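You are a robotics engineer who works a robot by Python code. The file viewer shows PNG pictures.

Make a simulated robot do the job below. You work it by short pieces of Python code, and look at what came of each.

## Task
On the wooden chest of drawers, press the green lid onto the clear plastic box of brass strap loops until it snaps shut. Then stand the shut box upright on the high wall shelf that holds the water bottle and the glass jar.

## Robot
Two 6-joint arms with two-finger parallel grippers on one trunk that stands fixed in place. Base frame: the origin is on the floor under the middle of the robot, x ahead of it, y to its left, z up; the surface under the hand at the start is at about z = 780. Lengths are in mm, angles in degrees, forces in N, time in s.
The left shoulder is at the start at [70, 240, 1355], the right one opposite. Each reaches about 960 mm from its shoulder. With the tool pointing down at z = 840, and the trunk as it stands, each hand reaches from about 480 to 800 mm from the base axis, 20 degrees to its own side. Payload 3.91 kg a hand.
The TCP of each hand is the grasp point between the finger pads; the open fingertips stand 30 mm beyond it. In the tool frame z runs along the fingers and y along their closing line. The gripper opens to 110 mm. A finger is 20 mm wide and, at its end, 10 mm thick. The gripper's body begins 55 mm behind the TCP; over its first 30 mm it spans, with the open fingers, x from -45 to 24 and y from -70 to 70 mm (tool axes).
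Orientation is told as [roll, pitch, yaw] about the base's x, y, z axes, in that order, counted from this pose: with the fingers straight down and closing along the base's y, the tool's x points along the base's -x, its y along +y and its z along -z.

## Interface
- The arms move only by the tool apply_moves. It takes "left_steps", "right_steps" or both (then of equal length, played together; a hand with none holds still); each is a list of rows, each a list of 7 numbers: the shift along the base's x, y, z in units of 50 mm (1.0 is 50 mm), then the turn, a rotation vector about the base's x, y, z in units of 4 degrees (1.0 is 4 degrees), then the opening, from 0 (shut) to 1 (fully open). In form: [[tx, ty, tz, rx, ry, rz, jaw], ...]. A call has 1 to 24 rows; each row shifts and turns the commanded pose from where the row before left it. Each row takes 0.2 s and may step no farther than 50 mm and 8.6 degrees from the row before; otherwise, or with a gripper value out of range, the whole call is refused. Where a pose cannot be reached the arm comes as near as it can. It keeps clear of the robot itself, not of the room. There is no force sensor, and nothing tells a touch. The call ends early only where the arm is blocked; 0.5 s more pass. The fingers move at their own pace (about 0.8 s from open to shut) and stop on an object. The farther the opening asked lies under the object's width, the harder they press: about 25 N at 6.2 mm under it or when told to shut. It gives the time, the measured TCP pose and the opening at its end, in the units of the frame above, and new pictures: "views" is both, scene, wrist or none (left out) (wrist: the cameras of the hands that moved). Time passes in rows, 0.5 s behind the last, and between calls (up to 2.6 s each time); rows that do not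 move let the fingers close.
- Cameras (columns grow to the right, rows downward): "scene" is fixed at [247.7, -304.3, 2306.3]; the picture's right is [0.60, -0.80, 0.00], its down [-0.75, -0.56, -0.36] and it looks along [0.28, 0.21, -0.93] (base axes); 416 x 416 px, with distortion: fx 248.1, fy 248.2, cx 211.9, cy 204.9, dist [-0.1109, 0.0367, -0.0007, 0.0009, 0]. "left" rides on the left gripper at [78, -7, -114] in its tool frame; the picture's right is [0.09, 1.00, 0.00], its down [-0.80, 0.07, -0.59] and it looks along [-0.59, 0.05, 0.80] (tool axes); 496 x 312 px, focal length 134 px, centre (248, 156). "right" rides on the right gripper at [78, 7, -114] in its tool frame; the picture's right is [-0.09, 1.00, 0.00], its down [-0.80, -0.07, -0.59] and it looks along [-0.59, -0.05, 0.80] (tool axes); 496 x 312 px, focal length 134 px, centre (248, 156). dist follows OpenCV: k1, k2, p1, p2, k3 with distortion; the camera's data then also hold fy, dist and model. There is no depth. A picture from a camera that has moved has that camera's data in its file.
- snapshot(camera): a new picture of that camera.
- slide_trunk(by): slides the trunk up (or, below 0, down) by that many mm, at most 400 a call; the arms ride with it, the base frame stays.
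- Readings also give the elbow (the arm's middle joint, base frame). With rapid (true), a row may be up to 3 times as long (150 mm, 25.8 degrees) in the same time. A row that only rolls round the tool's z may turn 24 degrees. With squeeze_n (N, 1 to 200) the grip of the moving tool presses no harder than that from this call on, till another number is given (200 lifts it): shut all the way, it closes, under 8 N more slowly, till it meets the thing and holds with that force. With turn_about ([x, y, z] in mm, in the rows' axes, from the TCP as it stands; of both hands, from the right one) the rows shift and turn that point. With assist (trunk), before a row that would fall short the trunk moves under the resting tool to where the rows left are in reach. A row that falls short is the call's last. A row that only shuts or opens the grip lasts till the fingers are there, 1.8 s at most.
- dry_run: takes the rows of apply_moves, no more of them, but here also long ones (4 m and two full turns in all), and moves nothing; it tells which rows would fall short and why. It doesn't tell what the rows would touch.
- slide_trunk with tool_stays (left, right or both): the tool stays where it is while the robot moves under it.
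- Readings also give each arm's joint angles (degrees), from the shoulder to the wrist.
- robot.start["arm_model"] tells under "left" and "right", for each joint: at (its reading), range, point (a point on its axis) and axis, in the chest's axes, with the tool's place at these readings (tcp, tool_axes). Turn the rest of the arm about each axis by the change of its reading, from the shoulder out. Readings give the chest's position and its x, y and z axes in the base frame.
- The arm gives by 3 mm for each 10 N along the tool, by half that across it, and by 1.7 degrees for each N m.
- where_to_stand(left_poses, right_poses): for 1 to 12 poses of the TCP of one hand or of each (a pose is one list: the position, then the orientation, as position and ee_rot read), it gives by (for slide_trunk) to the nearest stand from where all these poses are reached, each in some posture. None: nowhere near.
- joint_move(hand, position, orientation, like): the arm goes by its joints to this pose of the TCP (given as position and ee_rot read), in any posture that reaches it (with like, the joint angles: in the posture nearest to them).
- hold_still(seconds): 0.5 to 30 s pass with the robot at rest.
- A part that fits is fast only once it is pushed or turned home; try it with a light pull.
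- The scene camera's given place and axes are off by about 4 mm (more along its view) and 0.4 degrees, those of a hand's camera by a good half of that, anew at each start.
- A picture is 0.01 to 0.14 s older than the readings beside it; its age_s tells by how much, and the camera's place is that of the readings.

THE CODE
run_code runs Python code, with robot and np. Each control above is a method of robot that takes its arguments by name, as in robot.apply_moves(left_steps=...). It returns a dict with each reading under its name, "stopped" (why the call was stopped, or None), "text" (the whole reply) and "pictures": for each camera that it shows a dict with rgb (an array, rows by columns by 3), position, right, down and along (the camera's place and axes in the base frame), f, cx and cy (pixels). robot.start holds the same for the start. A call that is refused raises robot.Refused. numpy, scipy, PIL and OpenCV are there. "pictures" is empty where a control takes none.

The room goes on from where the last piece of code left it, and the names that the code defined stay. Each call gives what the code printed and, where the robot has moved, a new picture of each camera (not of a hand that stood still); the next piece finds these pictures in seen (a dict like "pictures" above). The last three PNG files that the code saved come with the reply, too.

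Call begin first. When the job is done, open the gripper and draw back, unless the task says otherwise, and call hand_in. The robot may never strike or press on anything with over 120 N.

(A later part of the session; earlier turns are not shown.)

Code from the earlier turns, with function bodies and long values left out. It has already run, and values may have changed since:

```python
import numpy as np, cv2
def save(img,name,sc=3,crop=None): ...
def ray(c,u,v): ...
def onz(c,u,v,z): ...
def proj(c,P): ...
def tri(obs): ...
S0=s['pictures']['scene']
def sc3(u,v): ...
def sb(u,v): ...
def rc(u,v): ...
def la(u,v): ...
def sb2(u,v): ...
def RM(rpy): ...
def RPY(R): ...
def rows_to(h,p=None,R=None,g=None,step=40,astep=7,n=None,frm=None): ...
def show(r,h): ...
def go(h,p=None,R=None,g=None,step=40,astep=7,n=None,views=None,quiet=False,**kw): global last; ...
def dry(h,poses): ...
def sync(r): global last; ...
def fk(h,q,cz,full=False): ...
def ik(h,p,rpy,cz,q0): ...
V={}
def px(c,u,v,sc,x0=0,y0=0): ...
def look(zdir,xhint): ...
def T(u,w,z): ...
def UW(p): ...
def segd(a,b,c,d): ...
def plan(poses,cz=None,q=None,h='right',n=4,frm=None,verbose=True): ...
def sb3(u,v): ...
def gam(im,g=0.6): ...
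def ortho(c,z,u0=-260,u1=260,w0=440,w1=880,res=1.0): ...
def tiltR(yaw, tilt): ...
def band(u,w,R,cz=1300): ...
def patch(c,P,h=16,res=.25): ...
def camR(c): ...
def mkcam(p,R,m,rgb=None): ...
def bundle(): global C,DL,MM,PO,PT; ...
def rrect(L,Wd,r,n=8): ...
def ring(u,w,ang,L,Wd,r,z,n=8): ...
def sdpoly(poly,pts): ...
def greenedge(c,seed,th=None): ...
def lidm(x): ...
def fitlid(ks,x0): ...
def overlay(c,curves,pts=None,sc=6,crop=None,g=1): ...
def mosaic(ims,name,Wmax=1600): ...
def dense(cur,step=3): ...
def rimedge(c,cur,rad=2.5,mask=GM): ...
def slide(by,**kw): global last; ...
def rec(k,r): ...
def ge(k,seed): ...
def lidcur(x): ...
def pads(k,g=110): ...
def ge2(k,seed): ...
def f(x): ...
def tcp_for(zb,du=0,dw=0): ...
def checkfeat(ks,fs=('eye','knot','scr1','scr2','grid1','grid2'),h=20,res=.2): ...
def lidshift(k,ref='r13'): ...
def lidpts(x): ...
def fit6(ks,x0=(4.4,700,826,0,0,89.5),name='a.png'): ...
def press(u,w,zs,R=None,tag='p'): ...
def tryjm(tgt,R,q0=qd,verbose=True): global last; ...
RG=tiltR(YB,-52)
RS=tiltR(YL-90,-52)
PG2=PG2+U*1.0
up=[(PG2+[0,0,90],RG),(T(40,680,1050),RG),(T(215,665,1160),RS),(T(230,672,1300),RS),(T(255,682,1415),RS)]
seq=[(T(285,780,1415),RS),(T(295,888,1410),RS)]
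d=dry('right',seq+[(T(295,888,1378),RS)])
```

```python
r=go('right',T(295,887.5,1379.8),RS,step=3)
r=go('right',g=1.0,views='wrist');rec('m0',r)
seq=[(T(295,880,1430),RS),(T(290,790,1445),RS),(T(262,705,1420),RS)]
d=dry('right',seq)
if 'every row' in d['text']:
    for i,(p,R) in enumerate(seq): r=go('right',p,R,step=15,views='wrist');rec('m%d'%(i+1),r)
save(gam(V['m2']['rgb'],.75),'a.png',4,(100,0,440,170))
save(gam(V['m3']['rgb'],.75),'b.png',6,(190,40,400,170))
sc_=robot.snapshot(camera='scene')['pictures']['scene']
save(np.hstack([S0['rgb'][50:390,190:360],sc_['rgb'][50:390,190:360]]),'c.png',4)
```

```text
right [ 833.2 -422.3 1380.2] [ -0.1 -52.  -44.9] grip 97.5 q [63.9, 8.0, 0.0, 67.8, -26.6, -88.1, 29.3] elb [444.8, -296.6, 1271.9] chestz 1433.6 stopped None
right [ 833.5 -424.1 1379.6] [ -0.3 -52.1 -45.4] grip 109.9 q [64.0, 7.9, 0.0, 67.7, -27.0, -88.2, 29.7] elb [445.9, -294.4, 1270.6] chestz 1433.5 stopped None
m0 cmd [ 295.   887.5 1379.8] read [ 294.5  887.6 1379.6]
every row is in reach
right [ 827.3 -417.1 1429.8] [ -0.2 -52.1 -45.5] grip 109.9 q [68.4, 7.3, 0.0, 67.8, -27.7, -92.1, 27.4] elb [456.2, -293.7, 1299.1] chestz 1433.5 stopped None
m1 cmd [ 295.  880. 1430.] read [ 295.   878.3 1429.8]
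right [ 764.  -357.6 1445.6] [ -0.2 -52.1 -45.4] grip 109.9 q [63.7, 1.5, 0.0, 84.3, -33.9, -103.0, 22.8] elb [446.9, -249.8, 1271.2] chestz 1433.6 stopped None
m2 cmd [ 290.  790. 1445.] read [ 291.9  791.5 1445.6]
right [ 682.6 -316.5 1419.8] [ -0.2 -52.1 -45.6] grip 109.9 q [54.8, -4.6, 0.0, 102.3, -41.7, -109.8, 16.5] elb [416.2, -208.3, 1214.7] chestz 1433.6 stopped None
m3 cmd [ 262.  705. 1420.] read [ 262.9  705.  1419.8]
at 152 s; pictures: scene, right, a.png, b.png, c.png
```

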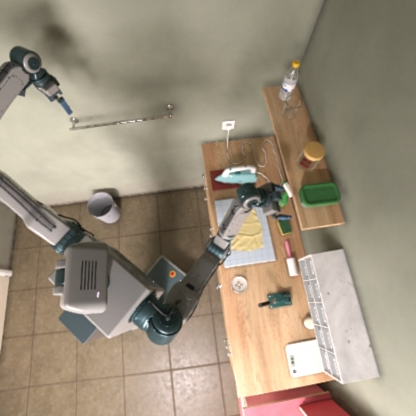

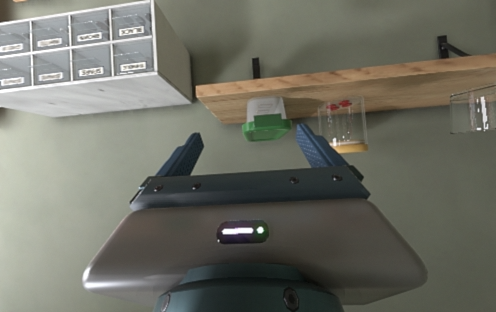

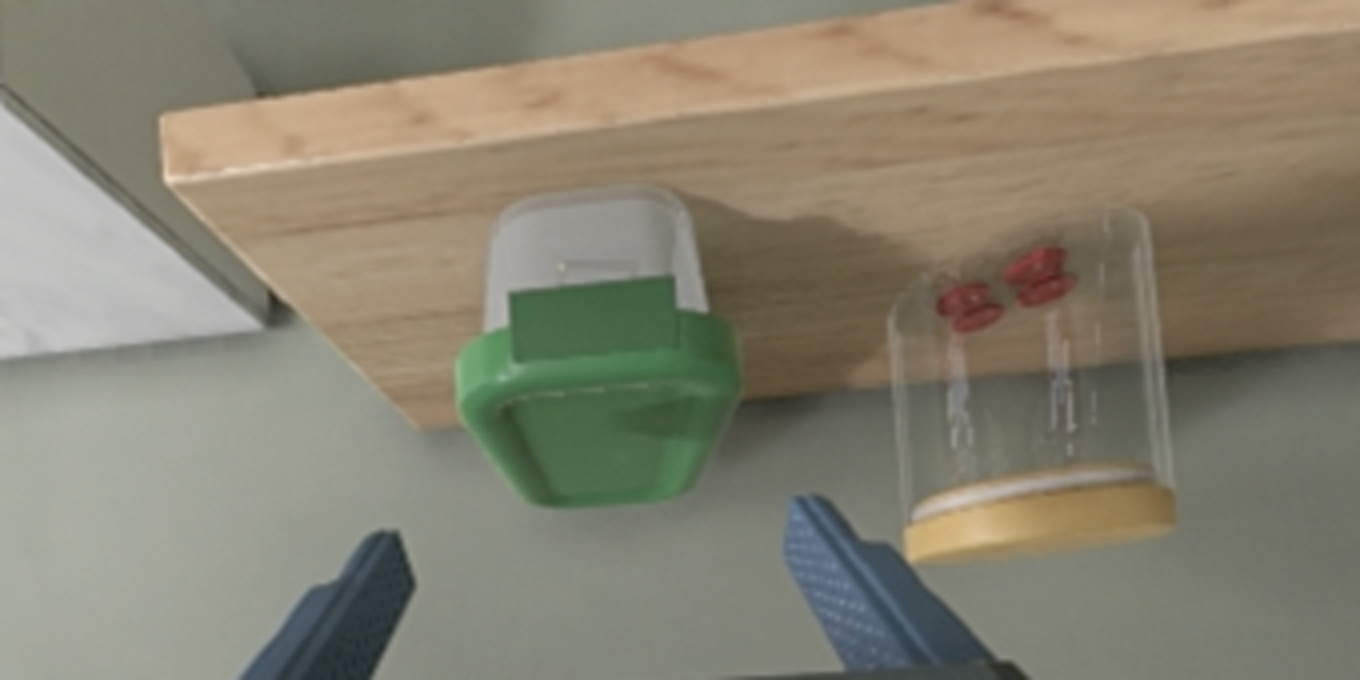

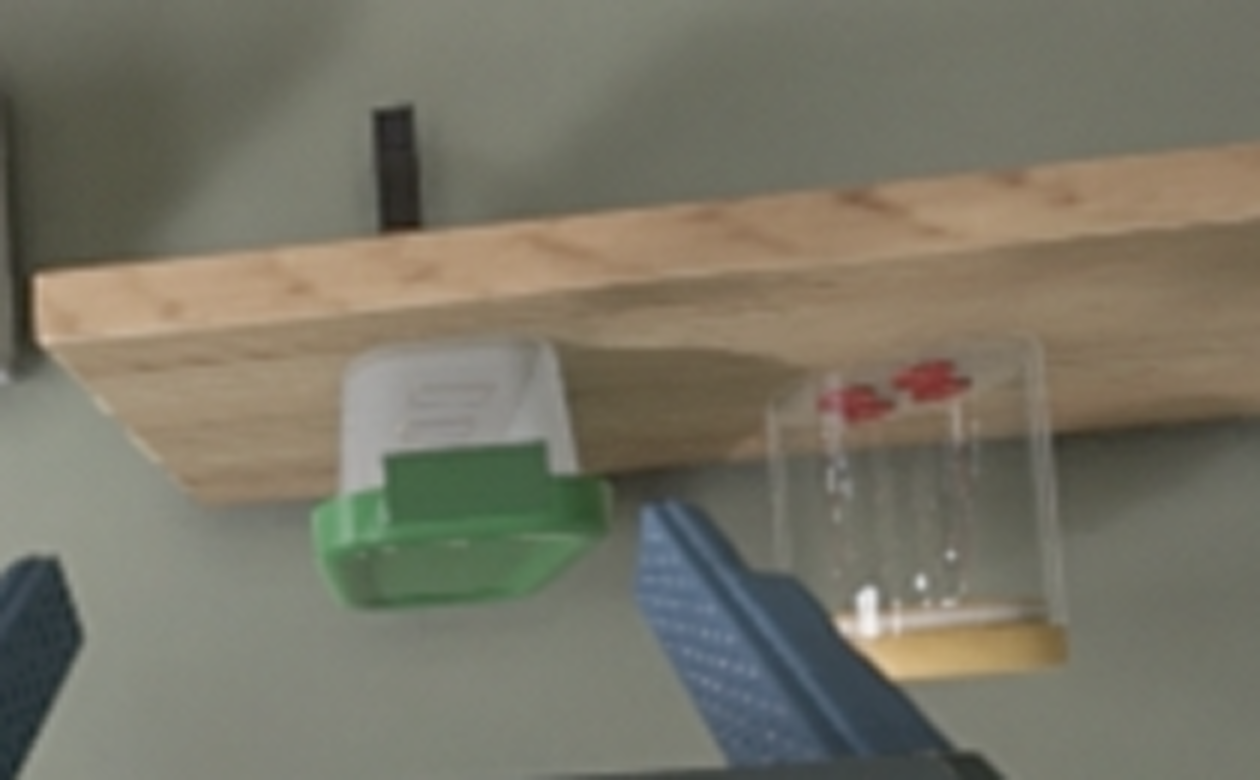

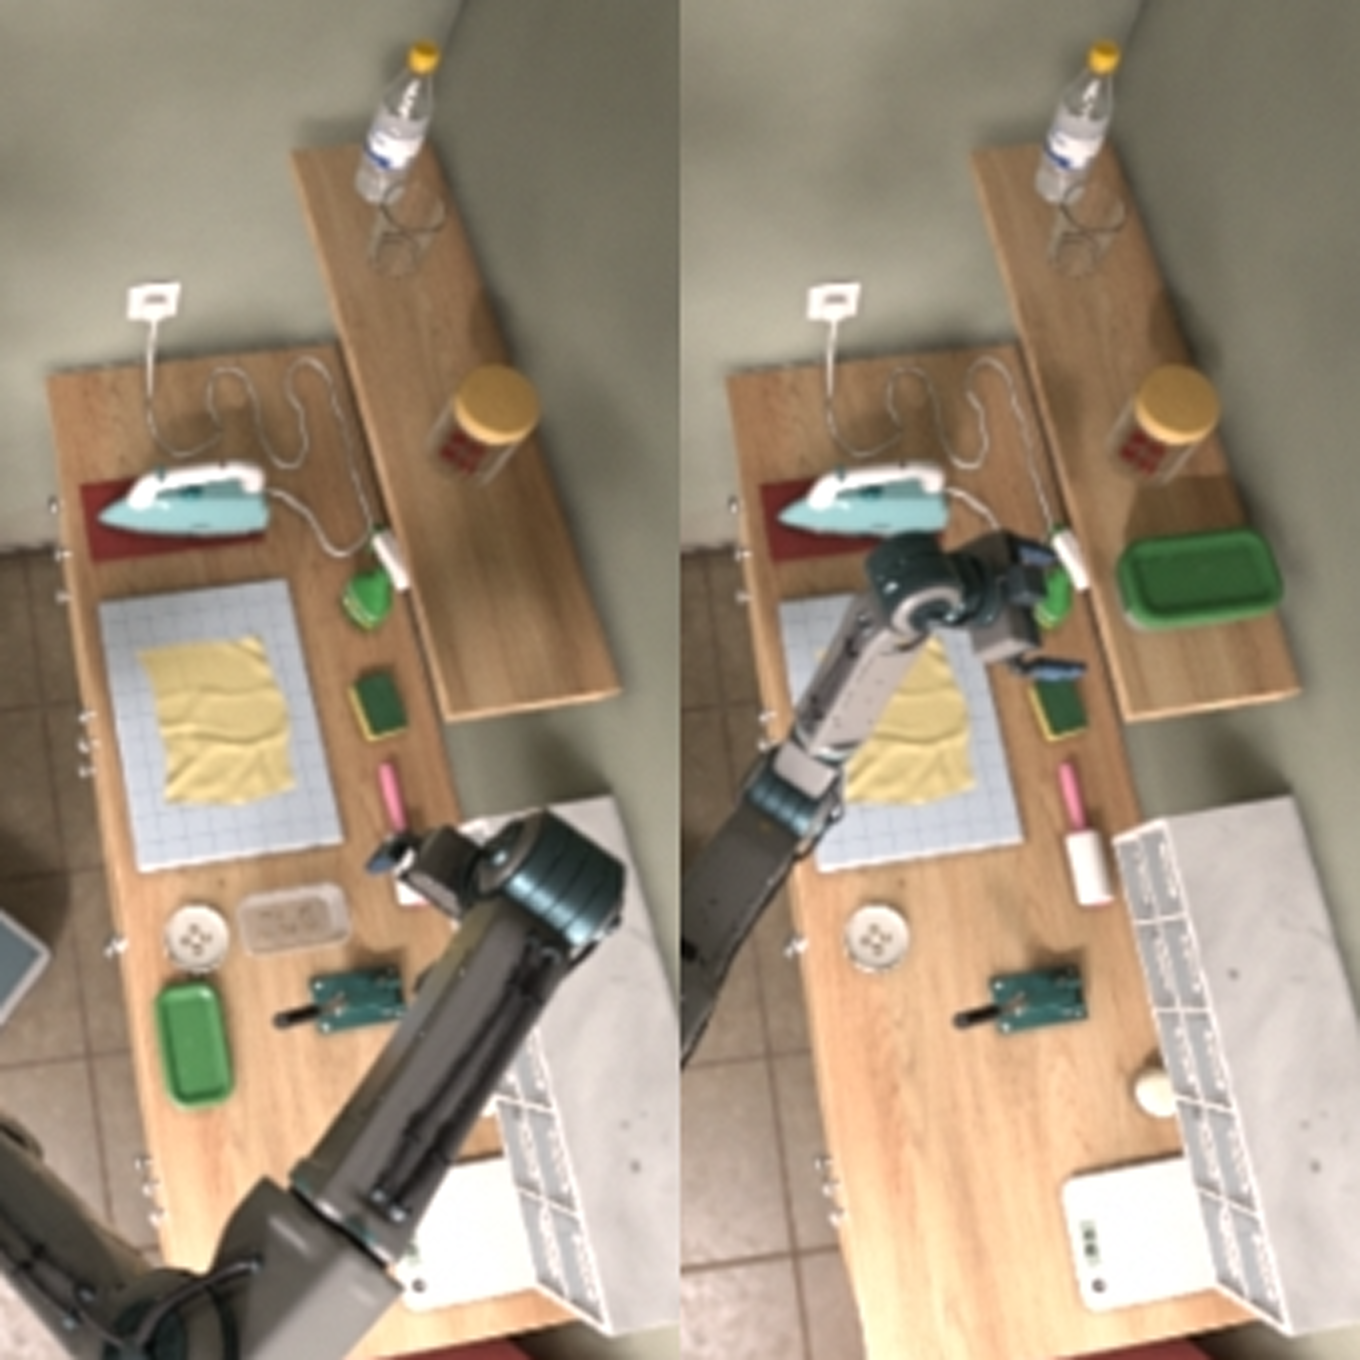

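```python
d=dry('right',[(T(232,675,1340),RS),(T(205,650,1260),RS)])
if 'every row' in d['text']:
    r=go('right',T(232,675,1340),RS,step=25,views='wrist');save(gam(r['pictures']['right']['rgb'],.75)[::-1,::-1].copy(),'a.png',3)
    r=go('right',T(205,650,1260),RS,step=25)
r=robot.hold_still(seconds=2)
```

```text
every row is in reach
right [ 639.5 -315.9 1340.8] [  0.  -52.2 -45.5] grip 109.9 q [41.9, -5.7, 0.0, 112.6, -42.2, -106.9, 17.3] elb [357.5, -197.7, 1141.7] chestz 1432.9 stopped None
right [ 604.1 -317.7 1261. ] [ -0.3 -52.  -45.5] grip 109.9 q [29.0, -6.3, 0.0, 118.6, -41.3, -100.9, 20.8] elb [286.2, -194.0, 1085.6] chestz 1432.9 stopped None
at 157 s; pictures: scene, right, a.png
```

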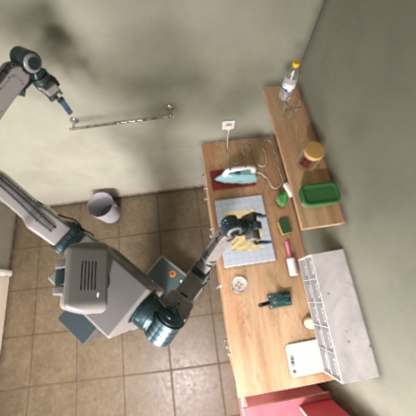

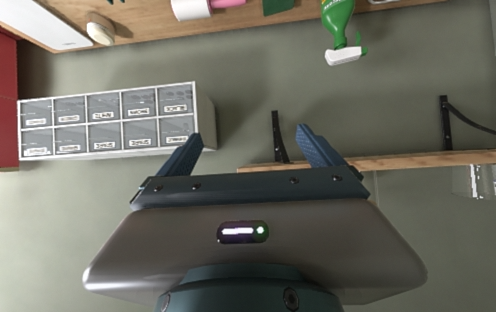

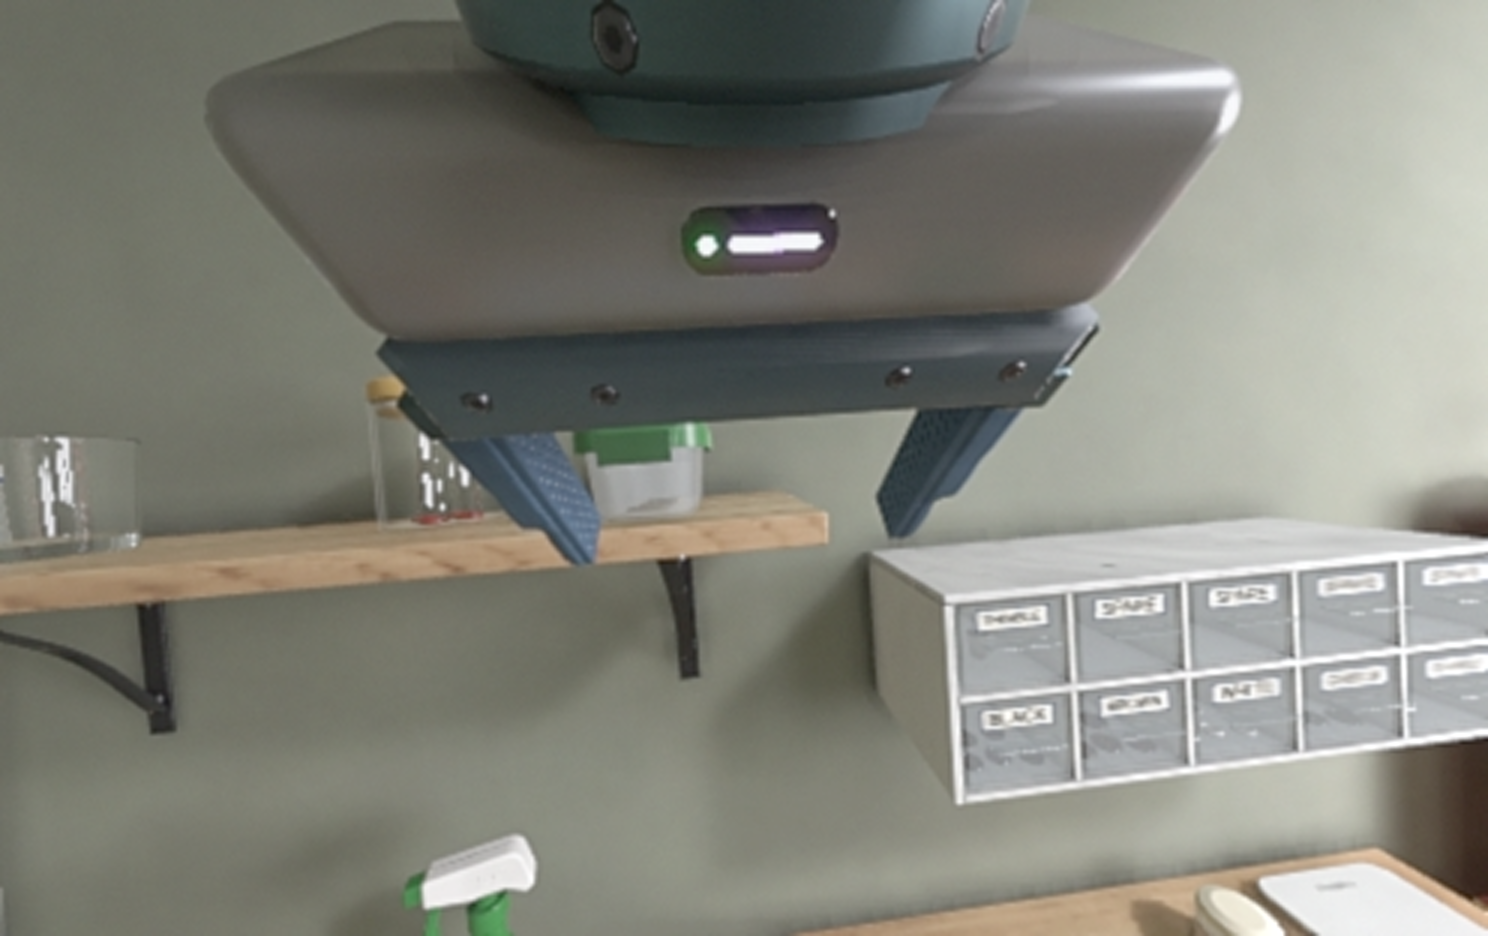

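Request:
hand_in()

```text
Handed in.
```

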